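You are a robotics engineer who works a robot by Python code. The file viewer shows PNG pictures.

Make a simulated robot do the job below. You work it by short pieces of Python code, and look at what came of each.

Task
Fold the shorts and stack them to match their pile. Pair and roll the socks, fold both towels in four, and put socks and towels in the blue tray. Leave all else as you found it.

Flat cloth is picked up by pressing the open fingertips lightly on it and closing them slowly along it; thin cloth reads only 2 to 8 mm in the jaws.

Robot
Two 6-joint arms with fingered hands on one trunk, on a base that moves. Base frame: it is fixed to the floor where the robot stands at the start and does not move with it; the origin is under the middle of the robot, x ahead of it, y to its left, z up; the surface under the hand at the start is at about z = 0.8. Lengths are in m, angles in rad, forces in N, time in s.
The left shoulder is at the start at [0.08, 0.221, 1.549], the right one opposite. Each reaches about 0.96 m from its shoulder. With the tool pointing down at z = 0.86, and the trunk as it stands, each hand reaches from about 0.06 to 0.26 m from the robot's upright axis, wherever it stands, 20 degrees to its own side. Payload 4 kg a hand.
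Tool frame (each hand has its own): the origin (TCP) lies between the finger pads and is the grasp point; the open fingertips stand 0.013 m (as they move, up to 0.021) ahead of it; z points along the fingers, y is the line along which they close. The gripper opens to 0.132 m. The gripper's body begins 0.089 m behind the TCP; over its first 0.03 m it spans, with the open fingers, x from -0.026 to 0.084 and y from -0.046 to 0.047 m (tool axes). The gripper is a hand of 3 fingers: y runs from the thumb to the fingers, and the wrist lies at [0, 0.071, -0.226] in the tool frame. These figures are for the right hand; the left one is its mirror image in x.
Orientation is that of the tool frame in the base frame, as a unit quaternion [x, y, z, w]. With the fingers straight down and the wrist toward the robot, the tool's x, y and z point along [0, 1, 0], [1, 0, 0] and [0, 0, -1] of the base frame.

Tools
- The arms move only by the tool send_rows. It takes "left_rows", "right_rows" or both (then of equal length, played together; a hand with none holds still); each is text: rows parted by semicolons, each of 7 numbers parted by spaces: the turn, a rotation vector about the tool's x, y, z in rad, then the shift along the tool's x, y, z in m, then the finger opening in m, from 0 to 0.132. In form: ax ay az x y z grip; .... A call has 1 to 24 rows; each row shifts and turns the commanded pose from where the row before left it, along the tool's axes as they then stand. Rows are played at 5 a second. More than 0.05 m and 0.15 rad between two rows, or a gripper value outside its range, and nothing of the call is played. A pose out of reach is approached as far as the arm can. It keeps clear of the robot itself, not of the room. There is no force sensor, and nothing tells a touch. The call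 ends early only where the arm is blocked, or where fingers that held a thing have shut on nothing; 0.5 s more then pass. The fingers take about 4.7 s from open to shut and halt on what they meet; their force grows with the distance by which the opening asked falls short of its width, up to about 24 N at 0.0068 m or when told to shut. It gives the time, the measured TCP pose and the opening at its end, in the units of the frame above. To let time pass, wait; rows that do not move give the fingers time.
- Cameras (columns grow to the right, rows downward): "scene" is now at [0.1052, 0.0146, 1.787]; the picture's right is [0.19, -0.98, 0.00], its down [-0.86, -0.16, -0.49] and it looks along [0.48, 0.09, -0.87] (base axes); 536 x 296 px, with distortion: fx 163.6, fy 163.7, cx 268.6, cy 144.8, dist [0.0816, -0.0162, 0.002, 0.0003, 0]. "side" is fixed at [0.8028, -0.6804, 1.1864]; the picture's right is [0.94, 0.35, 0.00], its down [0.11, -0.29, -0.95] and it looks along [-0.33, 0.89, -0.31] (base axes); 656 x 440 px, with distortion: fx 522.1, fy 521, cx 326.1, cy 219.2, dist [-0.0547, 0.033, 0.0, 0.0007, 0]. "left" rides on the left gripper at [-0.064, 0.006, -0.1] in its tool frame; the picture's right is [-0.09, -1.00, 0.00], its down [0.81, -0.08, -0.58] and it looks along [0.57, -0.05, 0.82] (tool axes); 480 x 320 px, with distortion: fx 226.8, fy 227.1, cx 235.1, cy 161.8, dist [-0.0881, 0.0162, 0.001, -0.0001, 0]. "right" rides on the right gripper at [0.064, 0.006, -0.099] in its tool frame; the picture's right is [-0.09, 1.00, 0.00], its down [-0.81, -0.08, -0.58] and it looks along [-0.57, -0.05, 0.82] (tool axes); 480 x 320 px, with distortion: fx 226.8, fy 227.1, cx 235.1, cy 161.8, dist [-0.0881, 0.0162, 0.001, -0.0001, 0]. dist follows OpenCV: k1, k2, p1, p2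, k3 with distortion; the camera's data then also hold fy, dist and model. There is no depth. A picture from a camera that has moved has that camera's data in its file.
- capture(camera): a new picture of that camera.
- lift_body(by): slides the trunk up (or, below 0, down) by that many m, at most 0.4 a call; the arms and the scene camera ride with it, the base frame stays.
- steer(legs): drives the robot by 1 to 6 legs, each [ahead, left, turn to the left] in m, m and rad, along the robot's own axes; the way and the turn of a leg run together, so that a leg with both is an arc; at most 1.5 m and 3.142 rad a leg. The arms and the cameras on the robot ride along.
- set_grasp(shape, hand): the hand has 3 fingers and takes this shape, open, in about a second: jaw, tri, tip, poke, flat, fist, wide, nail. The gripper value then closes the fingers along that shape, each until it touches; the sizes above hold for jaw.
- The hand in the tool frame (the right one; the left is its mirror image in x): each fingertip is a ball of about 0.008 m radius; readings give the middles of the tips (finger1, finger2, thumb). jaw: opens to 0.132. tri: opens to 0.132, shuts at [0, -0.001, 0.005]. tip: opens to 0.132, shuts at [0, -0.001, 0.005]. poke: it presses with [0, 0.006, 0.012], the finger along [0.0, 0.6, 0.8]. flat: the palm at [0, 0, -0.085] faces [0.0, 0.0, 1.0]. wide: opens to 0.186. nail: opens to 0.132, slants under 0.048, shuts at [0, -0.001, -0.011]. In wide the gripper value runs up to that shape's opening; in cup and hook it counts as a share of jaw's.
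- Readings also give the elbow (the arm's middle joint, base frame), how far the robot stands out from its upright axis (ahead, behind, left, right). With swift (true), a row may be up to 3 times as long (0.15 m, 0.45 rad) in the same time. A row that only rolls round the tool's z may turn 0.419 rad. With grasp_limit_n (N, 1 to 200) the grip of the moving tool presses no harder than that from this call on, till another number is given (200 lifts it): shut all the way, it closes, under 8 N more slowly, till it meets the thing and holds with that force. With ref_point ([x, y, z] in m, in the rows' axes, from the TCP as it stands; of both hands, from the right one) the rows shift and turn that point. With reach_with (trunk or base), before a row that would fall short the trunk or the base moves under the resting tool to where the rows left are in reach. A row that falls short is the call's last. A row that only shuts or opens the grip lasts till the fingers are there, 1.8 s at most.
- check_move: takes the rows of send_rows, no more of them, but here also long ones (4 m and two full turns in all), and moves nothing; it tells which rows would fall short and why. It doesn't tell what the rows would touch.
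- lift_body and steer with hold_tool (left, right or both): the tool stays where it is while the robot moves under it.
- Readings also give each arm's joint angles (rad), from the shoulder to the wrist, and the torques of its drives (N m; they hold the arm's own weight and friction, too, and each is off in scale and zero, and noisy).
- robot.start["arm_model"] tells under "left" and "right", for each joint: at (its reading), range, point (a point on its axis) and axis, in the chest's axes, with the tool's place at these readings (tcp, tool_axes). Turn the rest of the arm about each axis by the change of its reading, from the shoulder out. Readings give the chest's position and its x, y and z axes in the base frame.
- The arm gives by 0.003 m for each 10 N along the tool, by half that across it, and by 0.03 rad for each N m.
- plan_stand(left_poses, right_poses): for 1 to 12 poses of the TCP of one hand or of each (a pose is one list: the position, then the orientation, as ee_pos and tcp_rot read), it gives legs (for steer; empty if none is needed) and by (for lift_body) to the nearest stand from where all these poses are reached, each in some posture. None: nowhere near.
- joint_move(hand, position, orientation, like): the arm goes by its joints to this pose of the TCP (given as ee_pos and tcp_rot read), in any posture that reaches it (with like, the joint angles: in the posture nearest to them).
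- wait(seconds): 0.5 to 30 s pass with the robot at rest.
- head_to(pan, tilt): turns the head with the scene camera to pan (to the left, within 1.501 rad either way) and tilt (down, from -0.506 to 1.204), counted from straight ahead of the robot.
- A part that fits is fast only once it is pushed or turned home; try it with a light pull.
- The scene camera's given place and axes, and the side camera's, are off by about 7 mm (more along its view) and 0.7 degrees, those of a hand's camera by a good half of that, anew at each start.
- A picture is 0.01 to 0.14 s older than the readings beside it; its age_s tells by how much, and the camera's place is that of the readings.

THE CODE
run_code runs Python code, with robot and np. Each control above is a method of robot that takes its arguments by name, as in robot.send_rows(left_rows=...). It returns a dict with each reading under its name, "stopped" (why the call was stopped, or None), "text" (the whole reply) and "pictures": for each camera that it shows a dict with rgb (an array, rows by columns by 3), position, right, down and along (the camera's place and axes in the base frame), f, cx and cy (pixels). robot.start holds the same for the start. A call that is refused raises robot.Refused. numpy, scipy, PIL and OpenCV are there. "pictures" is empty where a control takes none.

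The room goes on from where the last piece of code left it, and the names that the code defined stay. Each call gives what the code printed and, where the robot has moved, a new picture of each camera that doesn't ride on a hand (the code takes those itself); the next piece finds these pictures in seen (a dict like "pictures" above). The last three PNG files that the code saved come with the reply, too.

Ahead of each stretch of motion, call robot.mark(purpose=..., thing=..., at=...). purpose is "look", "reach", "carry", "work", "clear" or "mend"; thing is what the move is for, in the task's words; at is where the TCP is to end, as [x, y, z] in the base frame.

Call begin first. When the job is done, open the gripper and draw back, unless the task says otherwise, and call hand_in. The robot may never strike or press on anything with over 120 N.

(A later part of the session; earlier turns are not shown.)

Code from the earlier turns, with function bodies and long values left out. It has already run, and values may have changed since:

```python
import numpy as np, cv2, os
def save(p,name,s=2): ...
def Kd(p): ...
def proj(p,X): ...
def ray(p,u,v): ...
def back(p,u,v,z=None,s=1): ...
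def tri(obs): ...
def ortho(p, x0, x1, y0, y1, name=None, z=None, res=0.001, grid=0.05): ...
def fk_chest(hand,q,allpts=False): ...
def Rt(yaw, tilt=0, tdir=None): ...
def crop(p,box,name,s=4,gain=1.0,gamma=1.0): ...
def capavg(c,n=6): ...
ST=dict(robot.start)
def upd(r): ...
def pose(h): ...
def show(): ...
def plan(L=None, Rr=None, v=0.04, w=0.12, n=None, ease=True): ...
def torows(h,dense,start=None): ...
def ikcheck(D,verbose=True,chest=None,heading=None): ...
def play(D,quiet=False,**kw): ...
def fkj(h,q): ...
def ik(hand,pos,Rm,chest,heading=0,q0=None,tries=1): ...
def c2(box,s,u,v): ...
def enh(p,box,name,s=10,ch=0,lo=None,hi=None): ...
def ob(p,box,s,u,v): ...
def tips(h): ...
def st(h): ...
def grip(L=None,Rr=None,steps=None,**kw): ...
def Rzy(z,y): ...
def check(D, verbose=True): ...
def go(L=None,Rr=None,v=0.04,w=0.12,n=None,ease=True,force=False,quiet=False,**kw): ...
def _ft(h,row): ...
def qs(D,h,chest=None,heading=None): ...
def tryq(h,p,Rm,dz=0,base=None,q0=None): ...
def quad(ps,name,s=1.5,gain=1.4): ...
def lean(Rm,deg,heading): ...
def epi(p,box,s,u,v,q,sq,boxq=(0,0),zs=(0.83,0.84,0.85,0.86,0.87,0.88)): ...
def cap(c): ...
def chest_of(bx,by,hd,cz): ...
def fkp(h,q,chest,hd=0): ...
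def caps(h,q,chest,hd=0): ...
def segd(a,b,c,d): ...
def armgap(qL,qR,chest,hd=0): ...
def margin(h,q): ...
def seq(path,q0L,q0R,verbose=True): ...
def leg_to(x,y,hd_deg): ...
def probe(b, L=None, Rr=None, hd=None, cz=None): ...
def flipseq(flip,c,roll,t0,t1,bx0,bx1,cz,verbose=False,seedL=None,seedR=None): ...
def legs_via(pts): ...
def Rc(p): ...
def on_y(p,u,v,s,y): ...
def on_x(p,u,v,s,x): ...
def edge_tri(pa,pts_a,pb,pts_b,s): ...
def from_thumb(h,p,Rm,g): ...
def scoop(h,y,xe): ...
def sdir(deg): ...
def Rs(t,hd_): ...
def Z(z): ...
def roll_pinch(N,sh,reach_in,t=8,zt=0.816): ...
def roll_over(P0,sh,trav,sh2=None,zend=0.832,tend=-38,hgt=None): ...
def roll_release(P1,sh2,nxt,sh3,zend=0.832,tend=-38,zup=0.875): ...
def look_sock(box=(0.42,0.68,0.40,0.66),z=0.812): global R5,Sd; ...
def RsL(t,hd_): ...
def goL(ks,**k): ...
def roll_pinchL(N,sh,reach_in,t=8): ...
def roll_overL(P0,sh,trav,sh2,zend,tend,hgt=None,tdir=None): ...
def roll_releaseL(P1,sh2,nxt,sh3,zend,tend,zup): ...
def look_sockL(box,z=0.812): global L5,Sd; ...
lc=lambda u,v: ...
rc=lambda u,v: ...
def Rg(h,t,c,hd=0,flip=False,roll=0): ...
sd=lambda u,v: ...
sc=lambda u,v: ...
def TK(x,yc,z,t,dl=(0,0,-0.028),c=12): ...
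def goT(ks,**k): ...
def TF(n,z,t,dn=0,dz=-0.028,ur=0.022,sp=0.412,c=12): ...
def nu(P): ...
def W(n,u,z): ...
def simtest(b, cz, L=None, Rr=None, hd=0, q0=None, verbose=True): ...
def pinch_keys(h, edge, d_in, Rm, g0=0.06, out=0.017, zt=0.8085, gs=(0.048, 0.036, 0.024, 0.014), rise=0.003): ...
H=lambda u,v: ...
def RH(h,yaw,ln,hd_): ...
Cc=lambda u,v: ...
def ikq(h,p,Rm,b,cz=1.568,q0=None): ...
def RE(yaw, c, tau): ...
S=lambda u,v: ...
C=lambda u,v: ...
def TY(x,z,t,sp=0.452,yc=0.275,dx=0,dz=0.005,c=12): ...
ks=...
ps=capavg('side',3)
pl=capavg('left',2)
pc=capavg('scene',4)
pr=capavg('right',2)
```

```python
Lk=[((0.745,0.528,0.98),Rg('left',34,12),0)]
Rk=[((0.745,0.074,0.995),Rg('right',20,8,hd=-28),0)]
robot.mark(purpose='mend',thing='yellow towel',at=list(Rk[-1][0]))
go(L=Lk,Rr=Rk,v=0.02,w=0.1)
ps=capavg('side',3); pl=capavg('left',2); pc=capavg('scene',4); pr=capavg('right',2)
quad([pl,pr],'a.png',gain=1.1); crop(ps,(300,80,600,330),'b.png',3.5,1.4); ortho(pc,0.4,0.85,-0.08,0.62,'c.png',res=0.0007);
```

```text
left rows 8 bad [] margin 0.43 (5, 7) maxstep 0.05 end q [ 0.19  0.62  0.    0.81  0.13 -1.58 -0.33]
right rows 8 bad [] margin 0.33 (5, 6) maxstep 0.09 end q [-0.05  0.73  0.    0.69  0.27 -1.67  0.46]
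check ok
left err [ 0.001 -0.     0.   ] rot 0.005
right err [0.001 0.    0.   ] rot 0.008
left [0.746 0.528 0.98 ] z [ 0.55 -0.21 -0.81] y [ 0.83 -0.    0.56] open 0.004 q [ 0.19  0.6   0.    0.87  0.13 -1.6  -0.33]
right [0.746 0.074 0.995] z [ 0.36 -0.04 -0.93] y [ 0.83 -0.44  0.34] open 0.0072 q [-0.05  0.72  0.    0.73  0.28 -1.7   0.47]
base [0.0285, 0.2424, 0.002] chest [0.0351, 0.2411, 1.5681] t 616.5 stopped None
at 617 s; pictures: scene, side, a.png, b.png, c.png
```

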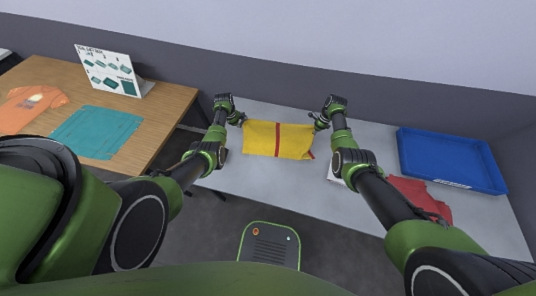

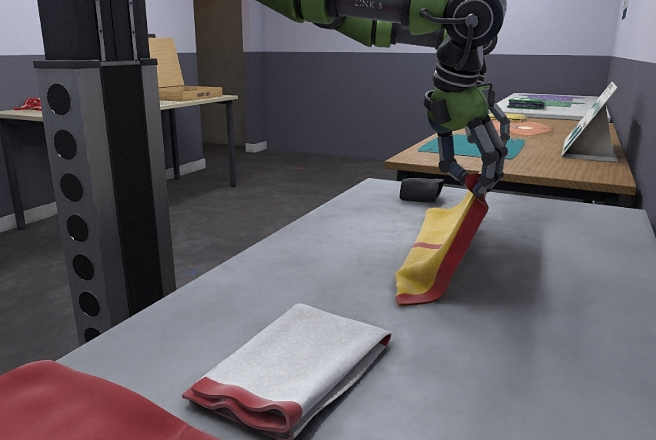

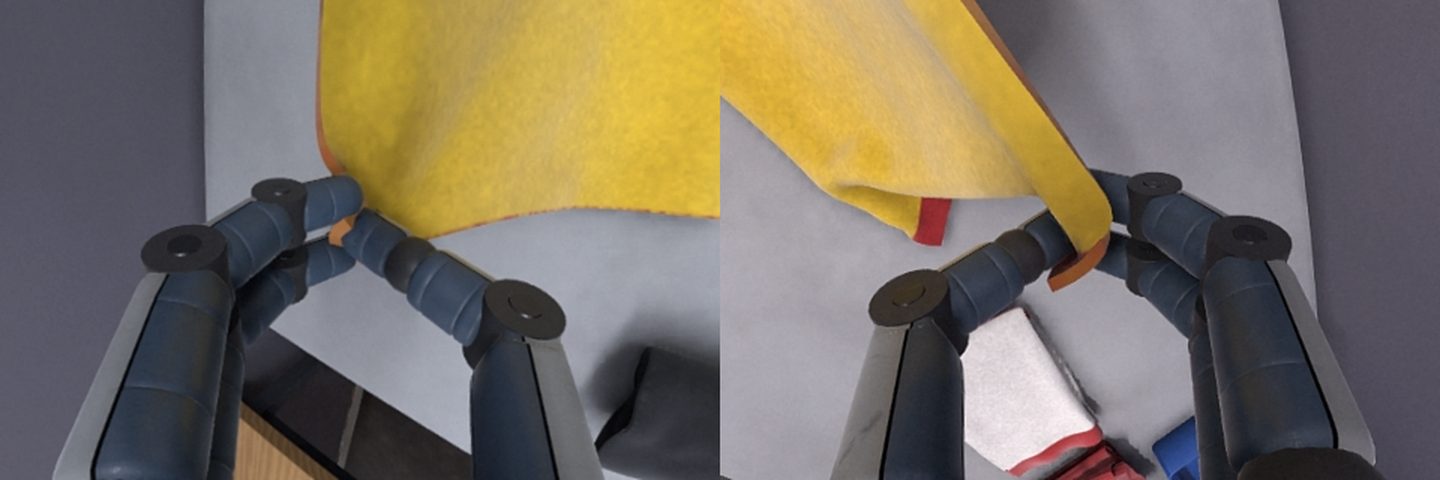

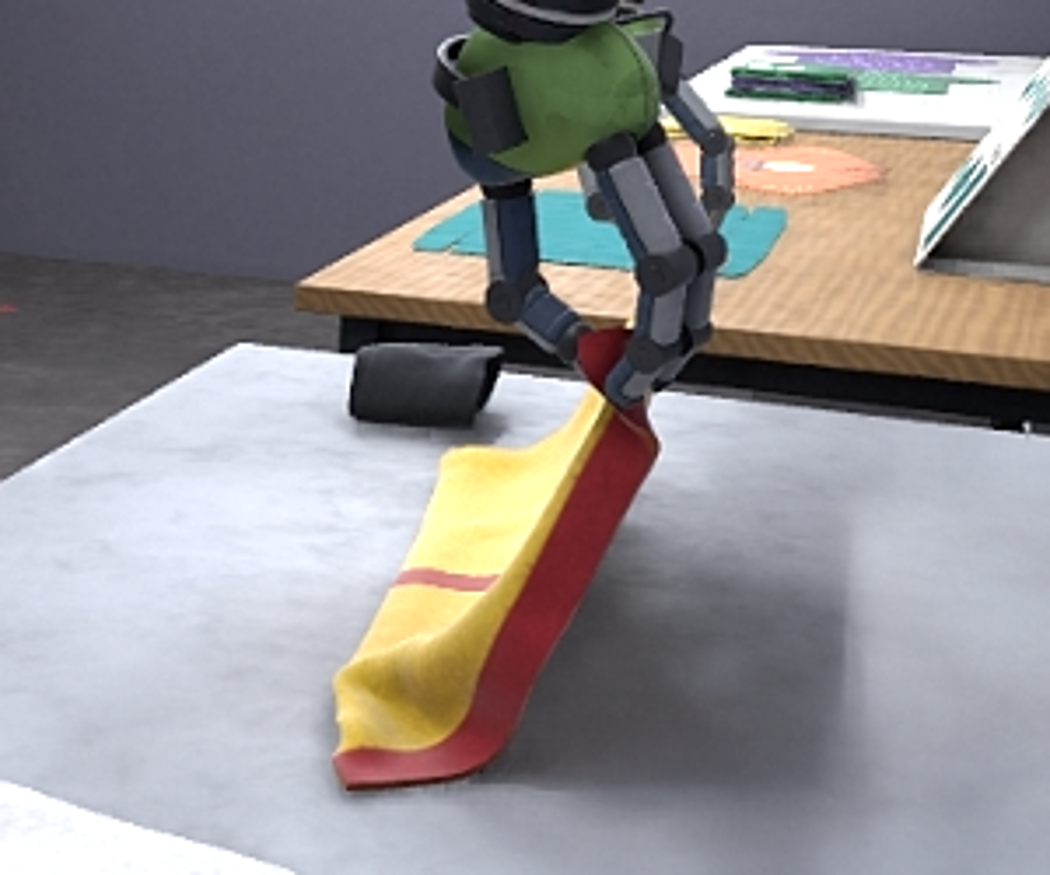

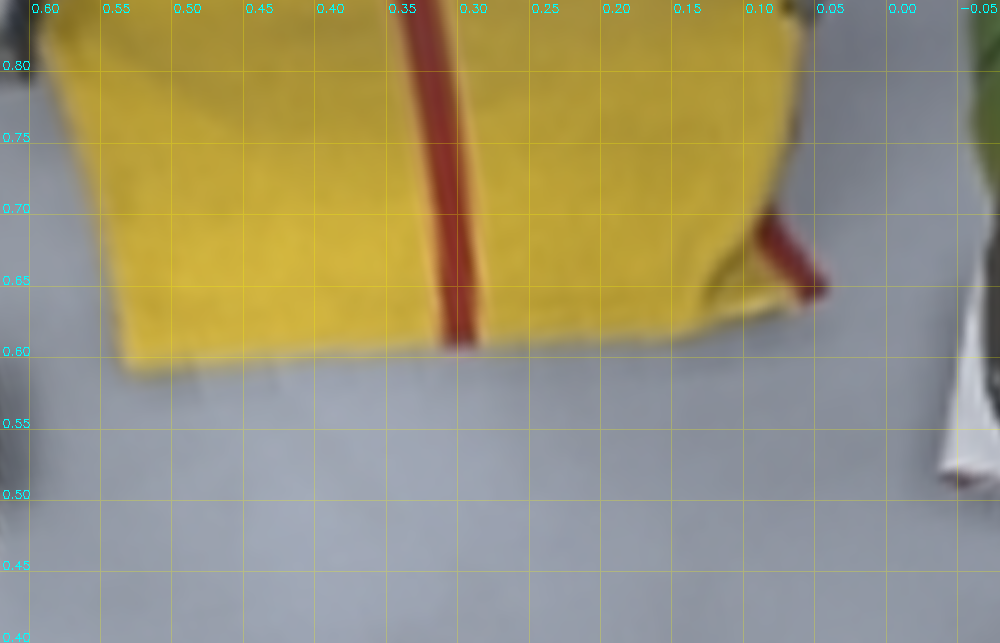

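```python
C0=np.array([0.617,0.047,0]); th=np.radians(2.8); thd=2.8; NN=np.array([np.cos(th),np.sin(th),0]); UU=np.array([-np.sin(th),np.cos(th),0])
def TF(n,z,t,dn=0,dz=0.005,ur=0.023,sp=0.454,c=12,hr=0,tr=None):
    return ((C0+UU*(ur+sp)+NN*(n+dn)+[0,0,z+dz]),Rg('left',t,c,hd=thd),0),((C0+UU*ur+NN*n+[0,0,z]),Rg('right',t if tr is None else tr,c,hd=thd+hr),0)
ks=[TF(0.155,0.965,38,dn=0.0,hr=-24,tr=30),TF(0.15,0.94,38,hr=-20,tr=32),TF(0.105,0.905,38,dn=-0.004,hr=-14,tr=35),TF(0.06,0.868,38,dn=-0.008,dz=0.002,hr=-10,tr=36)]
robot.mark(purpose='work',thing='yellow towel',at=list(ks[-1][1][0]))
goT(ks,v=0.026)
ps=capavg('side',4); pl=capavg('left',2); pc=capavg('scene',4); pr=capavg('right',2)
quad([pl,pr],'a.png',gain=1.1); crop(ps,(350,150,570,340),'b.png',5,1.4); ortho(pc,0.4,0.85,-0.08,0.62,'c.png',res=0.0007);
```

```text
left rows 9 bad [] margin 0.44 (5, 0) maxstep 0.08 end q [ 0.23  0.31  0.    0.97  0.15 -1.35 -0.36]
right rows 9 bad [] margin 0.40 (5, 0) maxstep 0.14 end q [-0.03  0.39  0.    0.85  0.18 -1.3  -0.02]
check ok
left err [-0.001  0.001  0.   ] rot 0.004
right err [-0.  0. -0.] rot 0.006
left [0.645 0.526 0.87 ] z [ 0.61 -0.18 -0.77] y [0.79 0.03 0.61] open 0.004 q [ 0.23  0.3   0.    1.    0.15 -1.36 -0.36]
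right [0.676 0.073 0.868] z [ 0.6   0.14 -0.79] y [ 0.8  -0.11  0.59] open 0.0068 q [-0.03  0.38  0.    0.87  0.18 -1.3  -0.02]
base [0.0285, 0.2424, 0.002] chest [0.0335, 0.2409, 1.5681] t 619.2 stopped None
at 620 s; pictures: scene, side, a.png, b.png, c.png
```

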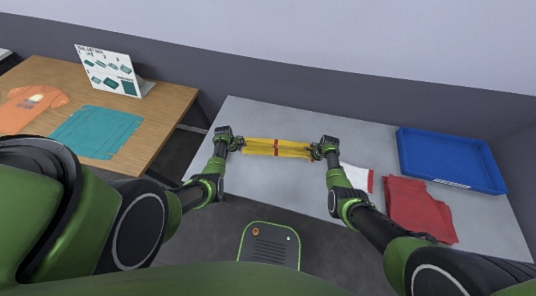

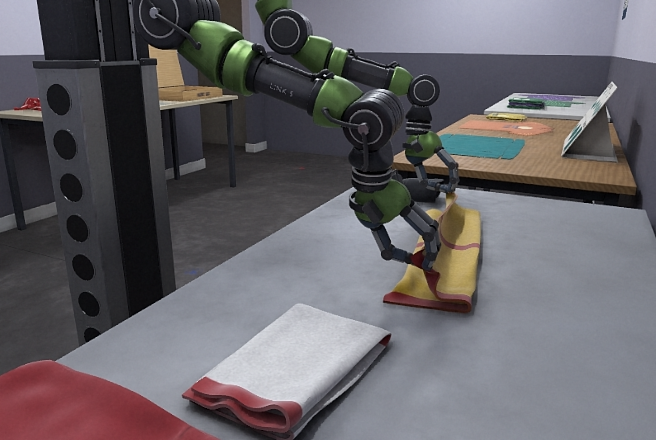

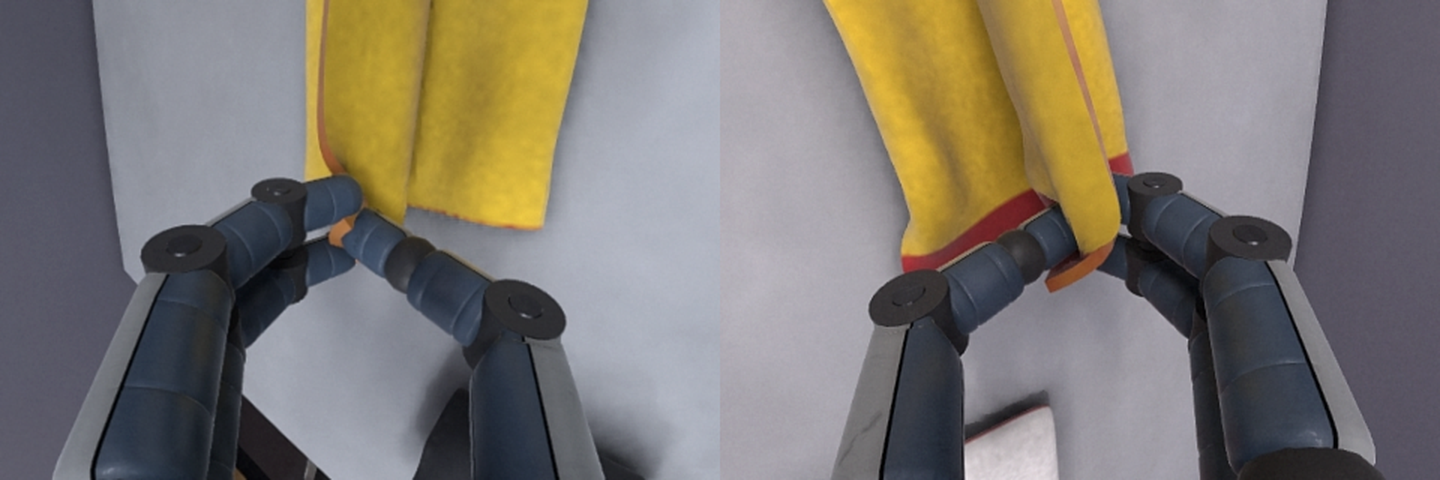

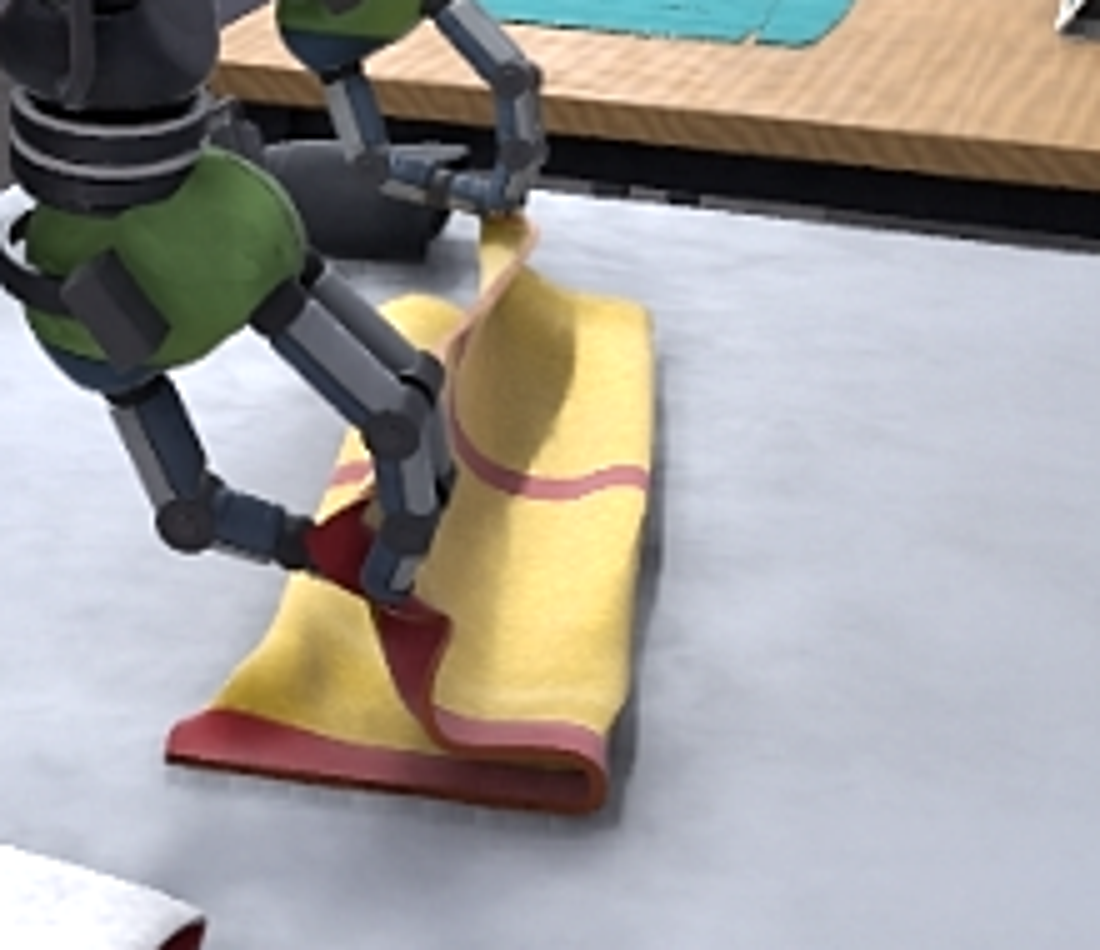

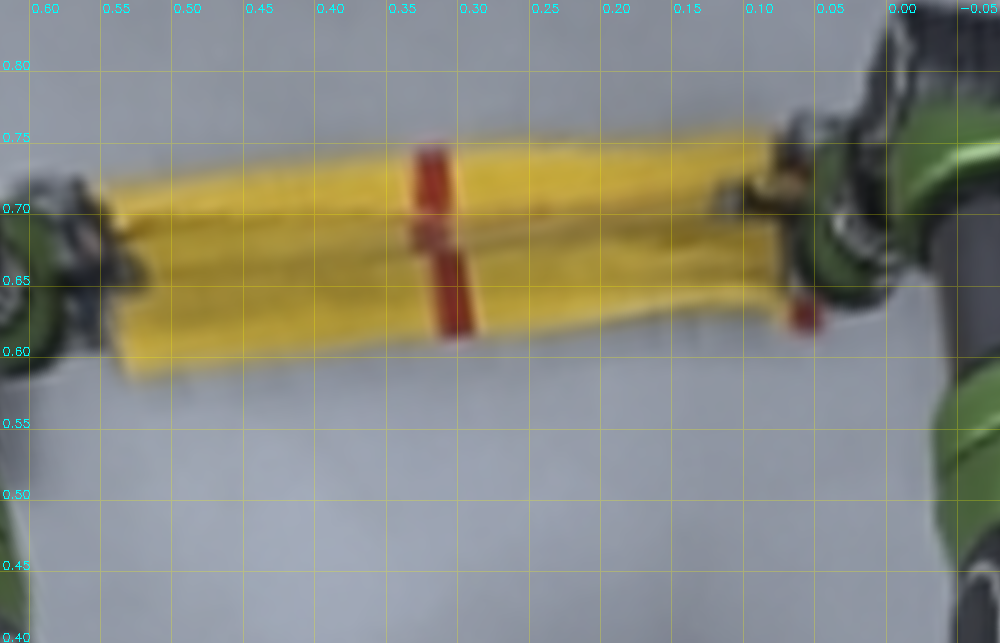

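```python
for nm,P in dict(Rc=back(ps,167/5+350,762/5+150,0.803),Rf=back(ps,605/5+350,812/5+150,0.803),Lc=back(pl,545/1.5,228/1.5,0.803),Le=back(pl,410/1.5,207/1.5,0.803),Lm=back(pl,585/1.5,2/1.5,0.803),Rh=back(pr,(901-720)/1.5,268/1.5,0.803)).items(): print(nm,P,nu(P))
ks=[TF(0.035,0.848,38,dn=-0.012,dz=0.0,hr=-6),TF(0.018,0.828,38,dn=-0.016,dz=-0.001,hr=-4,sp=0.455)]
robot.mark(purpose='work',thing='yellow towel',at=list(ks[-1][1][0]))
goT(ks,v=0.02)
ps=capavg('side',4); pl=capavg('left',2); pc=capavg('scene',4); pr=capavg('right',2)
quad([pl,pr],'a.png',gain=1.1); crop(ps,(330,150,550,340),'b.png',5,1.4); ortho(pc,0.4,0.85,-0.08,0.62,'c.png',res=0.0007);
```

```text
Rc [0.62  0.032 0.803] [ 0.002 -0.015]
Rf [0.753 0.047 0.803] [ 0.136 -0.007]
Lc [0.592 0.524 0.803] [-0.002  0.478]
Le [0.656 0.535 0.803] [0.063 0.485]
Lm [0.604 0.439 0.803] [0.006 0.392]
Rh [0.62  0.062 0.803] [0.003 0.015]
left rows 5 bad [] margin 0.66 (5, 0) maxstep 0.03 end q [ 0.26  0.21  0.    0.96  0.15 -1.26 -0.39]
right rows 5 bad [] margin 0.72 (5, 0) maxstep 0.04 end q [-0.01  0.3   0.    0.84  0.17 -1.19 -0.17]
check ok
left err [ 0.    -0.     0.001] rot 0.005
right err [-0.    -0.001 -0.   ] rot 0.002
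left [0.596 0.524 0.828] z [ 0.61 -0.18 -0.77] y [0.79 0.03 0.62] open 0.004 q [ 0.26  0.2   0.    0.99  0.15 -1.27 -0.39]
right [0.634 0.07  0.828] z [ 0.61  0.2  -0.77] y [ 0.79 -0.02  0.62] open 0.0068 q [-0.01  0.29  0.    0.87  0.17 -1.2  -0.16]
base [0.0286, 0.2424, 0.002] chest [0.033, 0.2407, 1.5681] t 621.3 stopped None
at 621 s; pictures: scene, side, a.png, b.png, c.png
```

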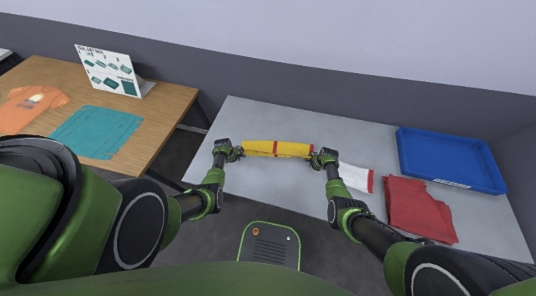

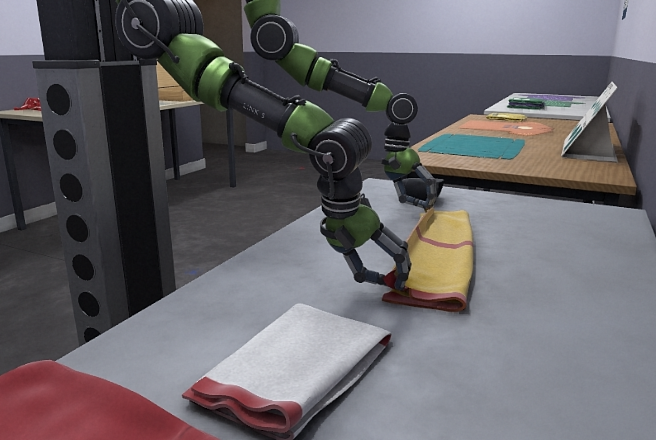

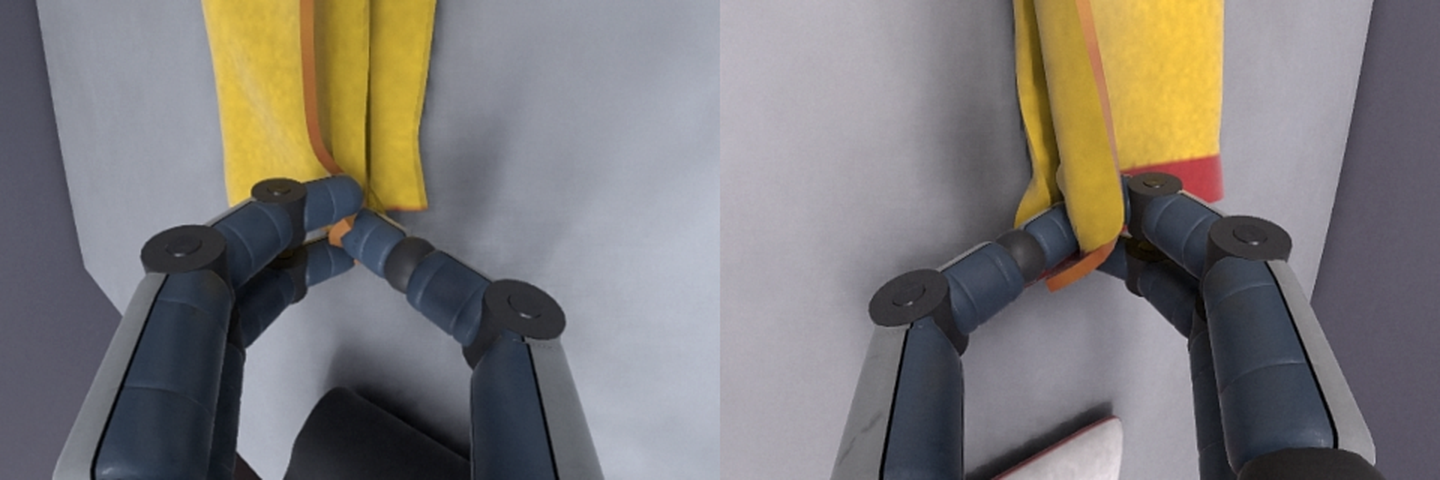

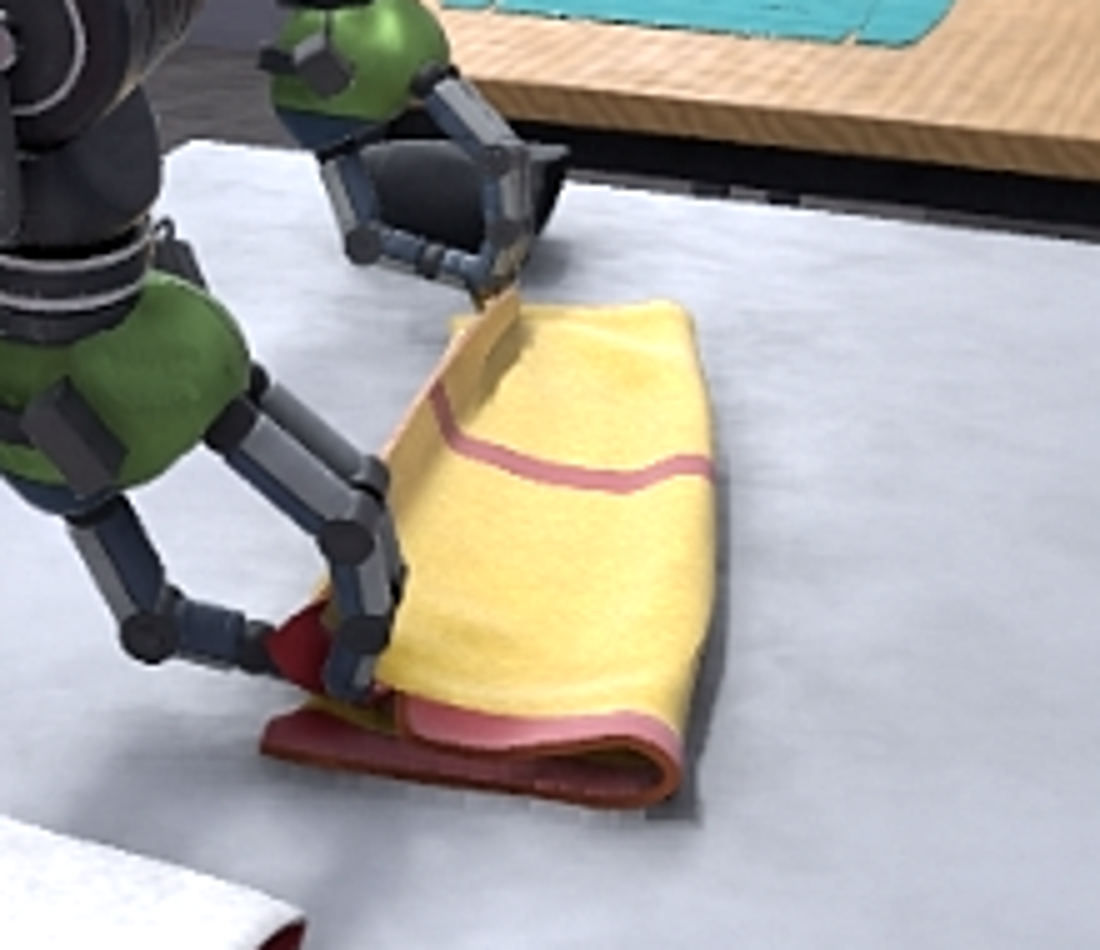

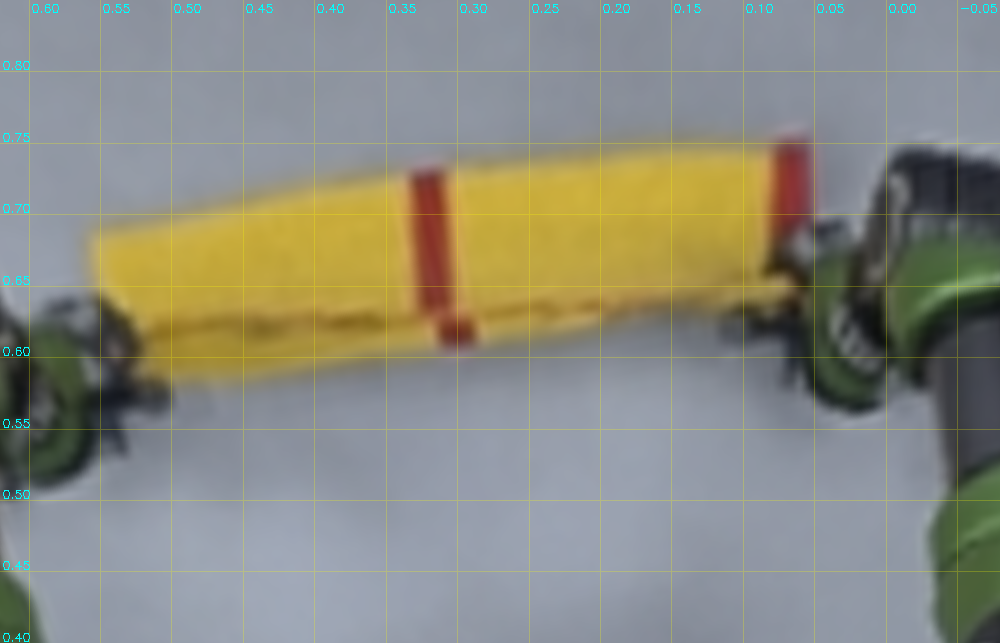

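```python
k=TF(0.02,0.827,38,dn=-0.008,dz=0.0,hr=-4,ur=0.009,sp=0.455)
robot.mark(purpose='work',thing='yellow towel',at=list(k[1][0]))
goT([k],v=0.012,quiet=True)
RL=pose('left')[1]; RR=pose('right')[1]; tl=tips('left')[2]; tr=tips('right')[2]; print(tl,tr)
RL2=Rg('left',30,12,hd=thd); RR2=Rg('right',30,12,hd=thd)
L=[from_thumb('left',tl-NN*0.006,RL,0.028),from_thumb('left',tl-NN*0.035+[0,0,0.001],RL2,0.032),from_thumb('left',tl-NN*0.07+[0,0,0.015],RL2,0.035),from_thumb('left',tl-NN*0.085-UU*0.02+[0,0,0.09],RL,0.05)]
Rr=[from_thumb('right',tr-NN*0.006,RR,0.028),from_thumb('right',tr-NN*0.035+[0,0,0.001],RR2,0.032),from_thumb('right',tr-NN*0.07+[0,0,0.015],RR2,0.035),from_thumb('right',tr-NN*0.075+UU*0.02+[0,0,0.09],RR,0.05)]
robot.mark(purpose='clear',thing='yellow towel',at=list(Rr[-1][0]))
go(L=L,Rr=Rr,v=[0.02,0.02,0.025,0.04])
ps=capavg('side',6); pl=capavg('left',2); pc=capavg('scene',6); pr=capavg('right',2)
quad([pl,pr],'a.png',gain=1.1); crop(ps,(330,170,520,330),'b.png',6,1.3); ortho(pc,0.4,0.85,-0.08,0.62,'c.png',res=0.0007);
```

```text
check ok
[0.603 0.51  0.824] [0.633 0.057 0.824]
left rows 9 bad [] margin 0.37 (5, 8) maxstep 0.19 end q [ 0.2  -0.06  0.    1.63  0.16 -1.64 -0.27]
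right rows 9 bad [] margin 0.40 (5, 8) maxstep 0.19 end q [-0.02  0.03  0.    1.53  0.16 -1.6  -0.09]
check ok
left err [ 0.001  0.    -0.001] rot 0.006
right err [ 0. -0.  0.] rot 0.003
left [0.544 0.488 0.938] z [ 0.61 -0.18 -0.77] y [0.79 0.04 0.61] open 0.0492 q [ 0.2  -0.06  0.    1.64  0.16 -1.65 -0.27]
right [0.582 0.072 0.939] z [ 0.61  0.19 -0.77] y [ 0.79 -0.01  0.62] open 0.0488 q [-0.02  0.02  0.    1.55  0.16 -1.61 -0.09]
base [0.0285, 0.2424, 0.002] chest [0.0322, 0.2408, 1.5681] t 624.8 stopped None
at 625 s; pictures: scene, side, a.png, b.png, c.png
```

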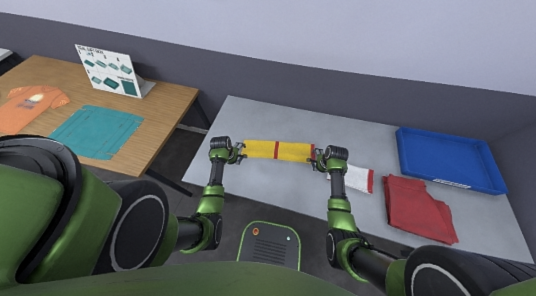

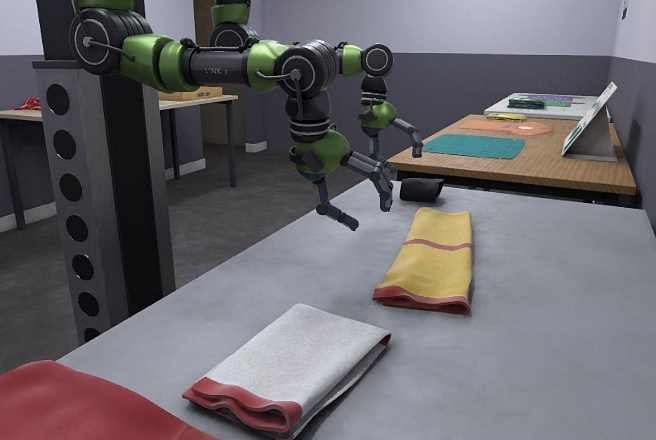

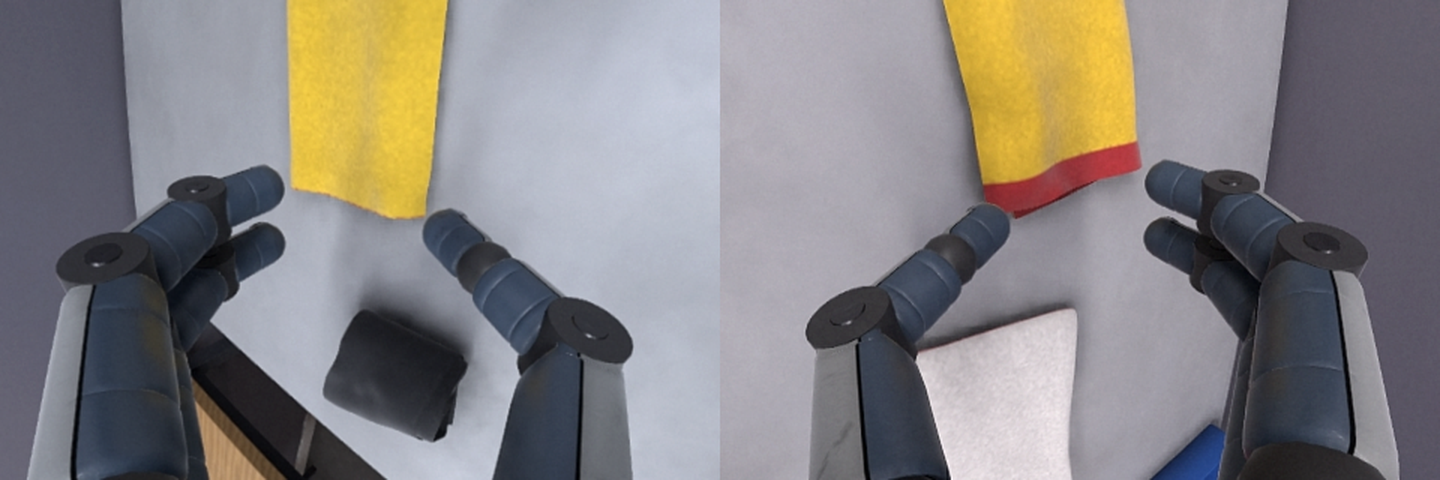

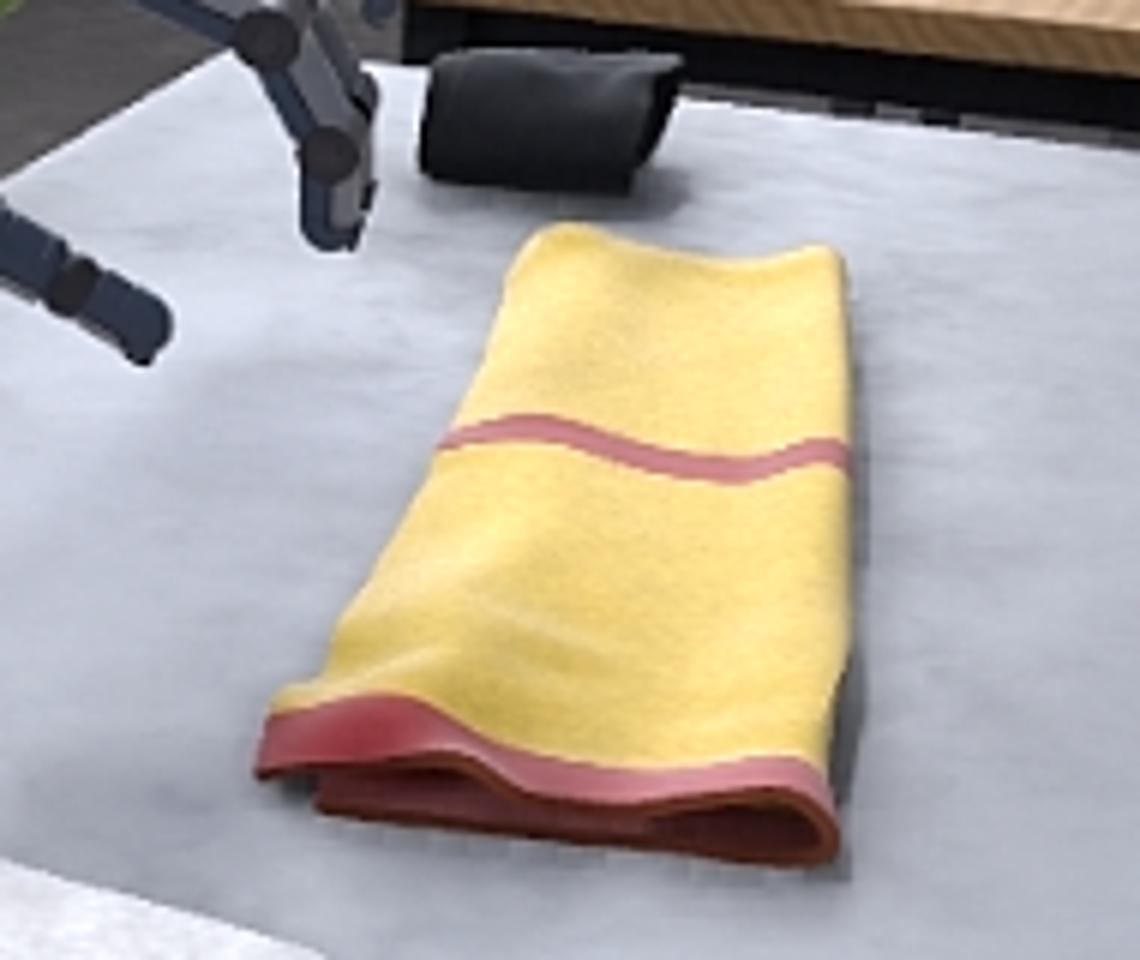

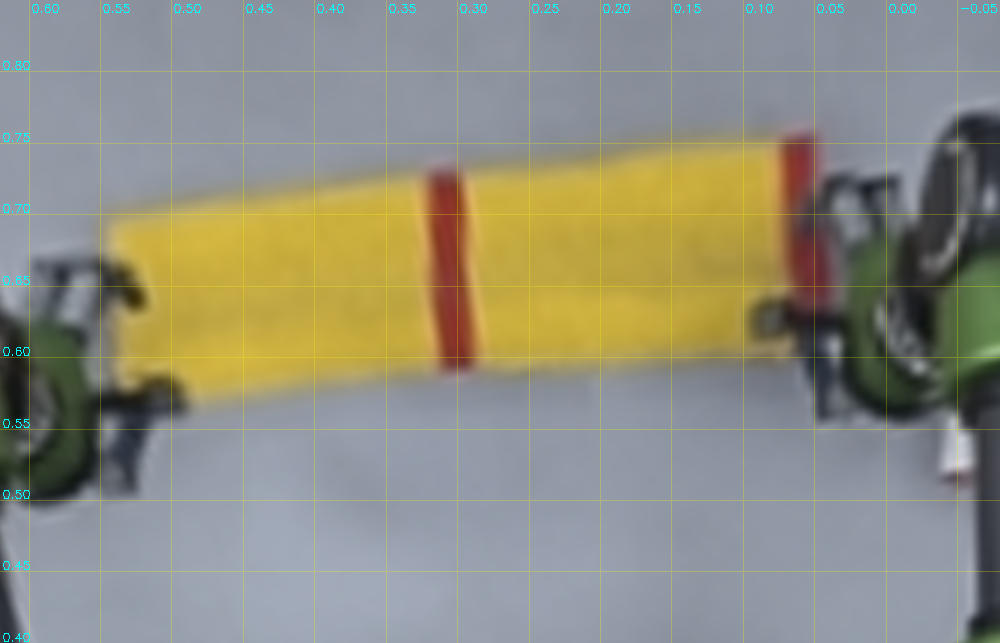

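```python
Lf=back(pl,292/1.5,186/1.5,0.818); Ln=back(pl,425/1.5,218/1.5,0.812); Lm=back(pl,350/1.5,201/1.5,0.815)
Rf=back(pr,(1141-720)/1.5,168/1.5,0.815); Rn=back(ps,255/6+330,775/6+170,0.81); Rl=back(pr,(1050-720)/1.5,205/1.5,0.803)
print(Lf,Ln,Lm,Rf,Rn,Rl)
Rm_=np.array([0.676,0.047,0]); Lm_=(Lf+Ln)/2; Lm_[2]=0
UU=(Lm_-Rm_)/np.linalg.norm(Lm_-Rm_); NN=np.array([UU[1],-UU[0],0]); thd=np.degrees(np.arctan2(NN[1],NN[0])); hd2=90+thd; C0=Rm_.copy(); print(thd,np.linalg.norm(Lm_-Rm_))
for b,cz in (((0.16,0.45),1.568),((0.19,0.45),1.568),((0.19,0.42),1.568),((0.19,0.42),1.53)):
    R1=lean(Rs(-5,hd2),4,thd); R2=lean(Rs(25,hd2),4,thd);R3=lean(Rs(10,hd2),10,thd)
    print(b,cz,end=' '); simtest(b,cz,Rr=[(W(0,0.40,0.89),R1,0.07),(W(0,0.47,0.815),R1,0.07),(W(0,0.27,0.99),R3,0),(W(0,0.05,0.885),R2,0),(W(0,0.05,0.84),R2,0),(W(0,0.02,0.84),lean(Rs(10,hd2),4,thd),0)])
```

```text
[0.695 0.529 0.818] [0.568 0.519 0.812] [0.632 0.525 0.815] [0.749 0.048 0.815] [0.605 0.024 0.81 ] [0.654 0.036 0.803]
5.325218106318177 0.47938308733131985
(0.16, 0.45) 1.568 right rows 26 bad [(15, 0.007), (16, 0.016), (17, 0.022), (18, 0.028), (19, 0.033), (20, 0.038), (21, 0.032), (22, 0.026)] margin 0.00 (3, 24) maxstep 1.81 end q [ 0.56  0.7   0.    0.15  0.69 -1.46  0.58]
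(0.19, 0.45) 1.568 right rows 26 bad [(17, 0.003), (18, 0.01), (19, 0.019), (20, 0.024), (21, 0.018), (22, 0.008)] margin 0.02 (3, 18) maxstep 1.84 end q [ 0.6   0.48  0.    0.57  0.67 -1.64  0.69]
(0.19, 0.42) 1.568 right rows 26 bad [(19, 0.004), (20, 0.012), (21, 0.003)] margin 0.12 (5, 14) maxstep 1.90 end q [ 0.54  0.39  0.    0.71  0.7  -1.66  0.76]
(0.19, 0.42) 1.53 right rows 26 bad [] margin 0.03 (5, 15) maxstep 1.97 end q [ 0.54  0.31  0.    0.96  0.72 -1.79  0.87]
at 625 s; pictures: none, as the robot has not moved
```

```python
robot.mark(purpose='reach',thing='yellow towel',at=list(W(-0.005,0.455,0.87)))
upd(robot.steer(legs=legs_via([(0.19,0.39,0)]))); show()
R1=lean(Rs(-5,hd2),4,thd)
D=plan(Rr=[(W(0.03,0.31,0.925),lean(Rs(-2,hd2+35),18,thd),0.05),(W(-0.005,0.455,0.87),R1,0.05)],
   L=[((0.64,0.70,0.96),lean(Rt(45),20,10),0.07),((0.56,0.73,0.96),lean(Rt(90),5,0),0.095)],v=0.045,w=0.14)
ikcheck(D); ok=check(D)
ch=np.array(ST['chest position']); qL=ik('left',*D['left'][-1][:2],ch,0,q0=np.array(ST['left_joint angles']))[0]; qR=ik('right',*D['right'][-1][:2],ch,0,q0=np.array([-0.5,0.2,0,1.2,0.5,-1,2.0]))[0]; print(armgap(qL,qR,ch))
if ok:
    play(D)
    ps=capavg('side',4); pc=capavg('scene',4); pl=capavg('left',3); pr=capavg('right',3)
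    quad([pl,pr],'c.png',gain=1.1); ortho(pr,0.5,0.78,0.40,0.65,'b.png',z=0.803,res=0.0003,grid=0.02);
```

```text
left [0.704 0.637 0.939] z [ 0.61 -0.18 -0.77] y [0.79 0.04 0.61] open 0.0492 q [ 0.2  -0.06  0.    1.64  0.16 -1.65 -0.27]
right [0.742 0.221 0.939] z [ 0.61  0.2  -0.77] y [ 0.79 -0.01  0.62] open 0.0488 q [-0.02  0.02  0.    1.55  0.16 -1.61 -0.09]
base [0.1904, 0.3876, 0.008] chest [0.1924, 0.3893, 1.5681] t 627.4 stopped None
left rows 14 bad [] margin 0.02 (5, 9) maxstep 0.11 end q [ 0.6  -0.13  0.    1.79  0.66 -1.96  1.09]
right rows 14 bad [] margin 0.35 (5, 2) maxstep 0.18 end q [-0.67  0.22  0.    1.13  0.56 -1.01  1.91]
check ok
0.15158621462998023
left err [ 0.001  0.001 -0.   ] rot 0.003
right err [ 0.001  0.001 -0.001] rot 0.002
left [0.561 0.731 0.96 ] z [ 0.09  0.   -1.  ] y [0. 1. 0.] open 0.0968 q [ 0.61 -0.14  0.    1.8   0.66 -1.96  1.09]
right [0.63  0.5   0.869] z [ 0.08 -0.08 -0.99] y [ 0.09 -0.99  0.09] open 0.0488 q [-0.68  0.22  0.    1.14  0.56 -1.01  1.91]
base [0.1903, 0.3875, 0.008] chest [0.1934, 0.3912, 1.5681] t 630.9 stopped None
at 631 s; pictures: scene, side, c.png, b.png
```

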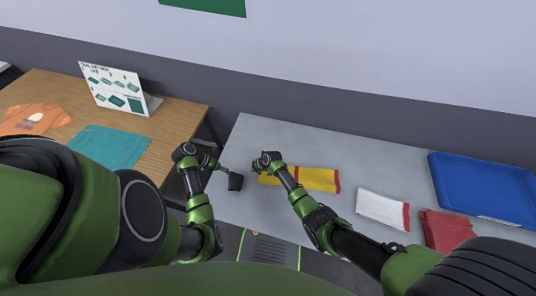

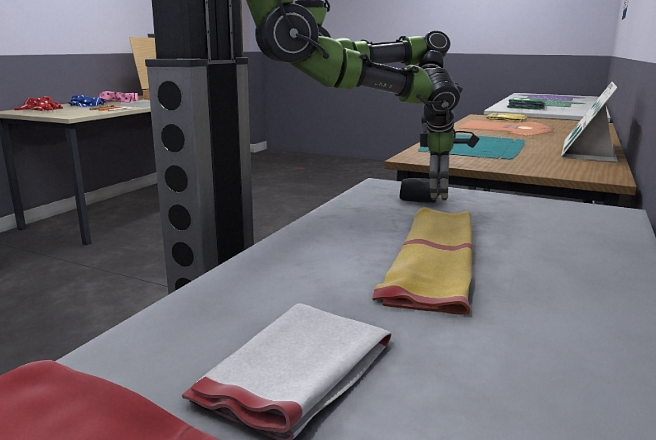

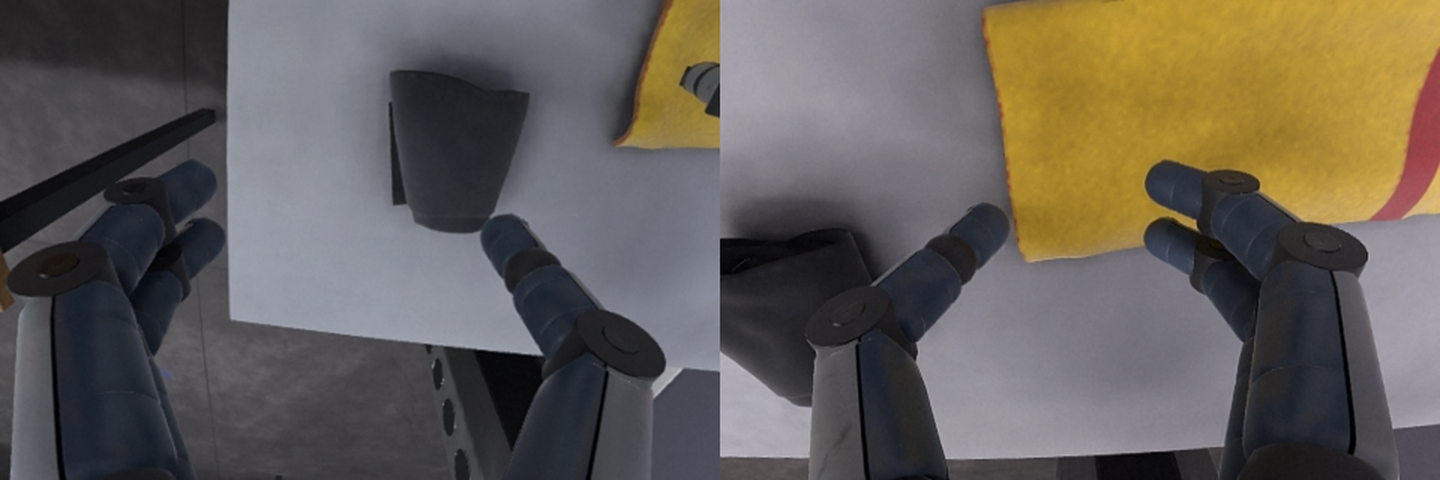

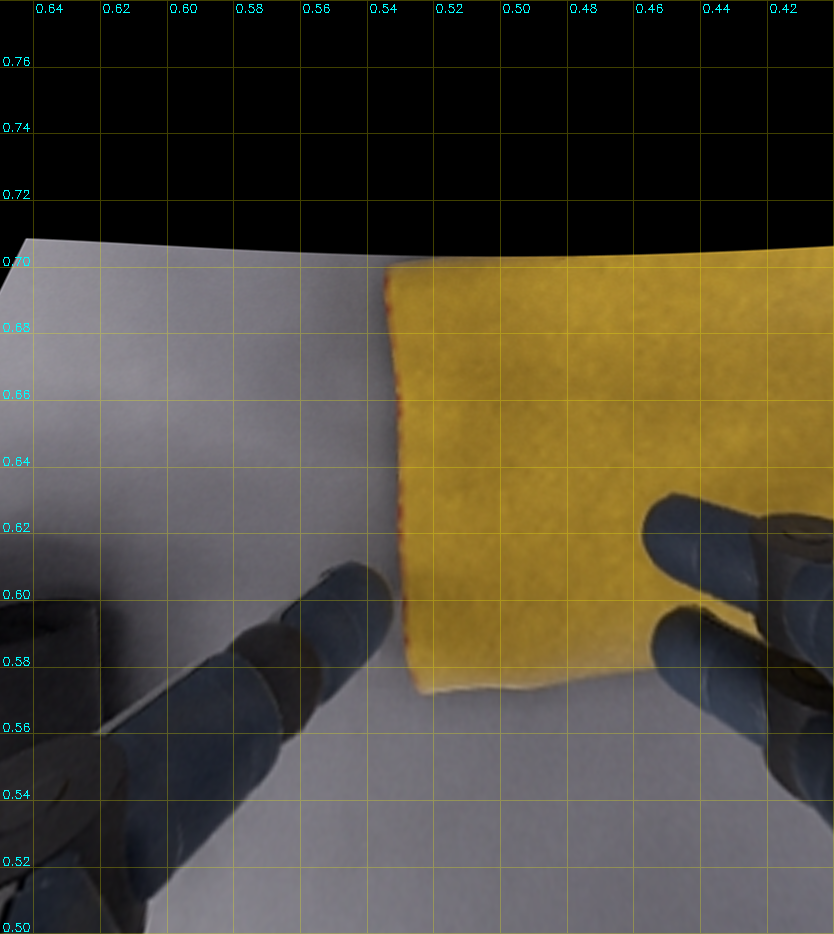

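```python
E_=np.array([0.628,0.527,0]); print(nu(E_)); n0,u0=nu(E_)
ks=pinch_keys('right',E_,-UU,R1,g0=0.048,gs=(0.036,0.024,0.014))
robot.mark(purpose='reach',thing='yellow towel',at=list(ks[0][0]))
go(Rr=[(ks[0][0]+[0,0,0.015],R1,0.048),ks[0]],v=[0.03,0.012],quiet=True); print(tips('right'))
go(Rr=ks[1:],n=7,ease=False,quiet=True); grip(Rr=[0]); print(ST['right_opening'])
pr0=capavg('right',2); pl0=capavg('left',2)
robot.mark(purpose='work',thing='yellow towel',at=list(W(n0,u0-0.07,0.88)))
go(Rr=[(W(n0,u0-0.07,0.88),None,0)],v=0.022)
ps=capavg('side',4); pr=capavg('right',3); pl=capavg('left',2)
quad([pr0,pr,pl0,pl],'c.png',gain=1.1); crop(ps,(340,130,520,330),'a.png',5,1.2);
```

```text
[-0.003  0.482]
check ok
[[0.644 0.481 0.818]
 [0.62  0.479 0.816]
 [0.627 0.545 0.811]]
check ok
0.0144
right rows 5 bad [] margin 0.87 (3, 0) maxstep 0.11 end q [-0.58  0.15  0.    1.25  0.57 -1.11  1.86]
check ok
right err [-0.001 -0.002 -0.004] rot 0.005
left [0.561 0.731 0.96 ] z [ 0.09 -0.   -1.  ] y [0. 1. 0.] open 0.0968 q [ 0.61 -0.14  0.    1.8   0.66 -1.96  1.09]
right [0.633 0.455 0.876] z [ 0.07 -0.08 -0.99] y [ 0.09 -0.99  0.08] open 0.0128 q [-0.58  0.14  0.    1.26  0.57 -1.1   1.86]
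base [0.1903, 0.3875, 0.008] chest [0.1933, 0.3912, 1.5681] t 637.4 stopped None
at 637 s; pictures: scene, side, c.png, a.png
```

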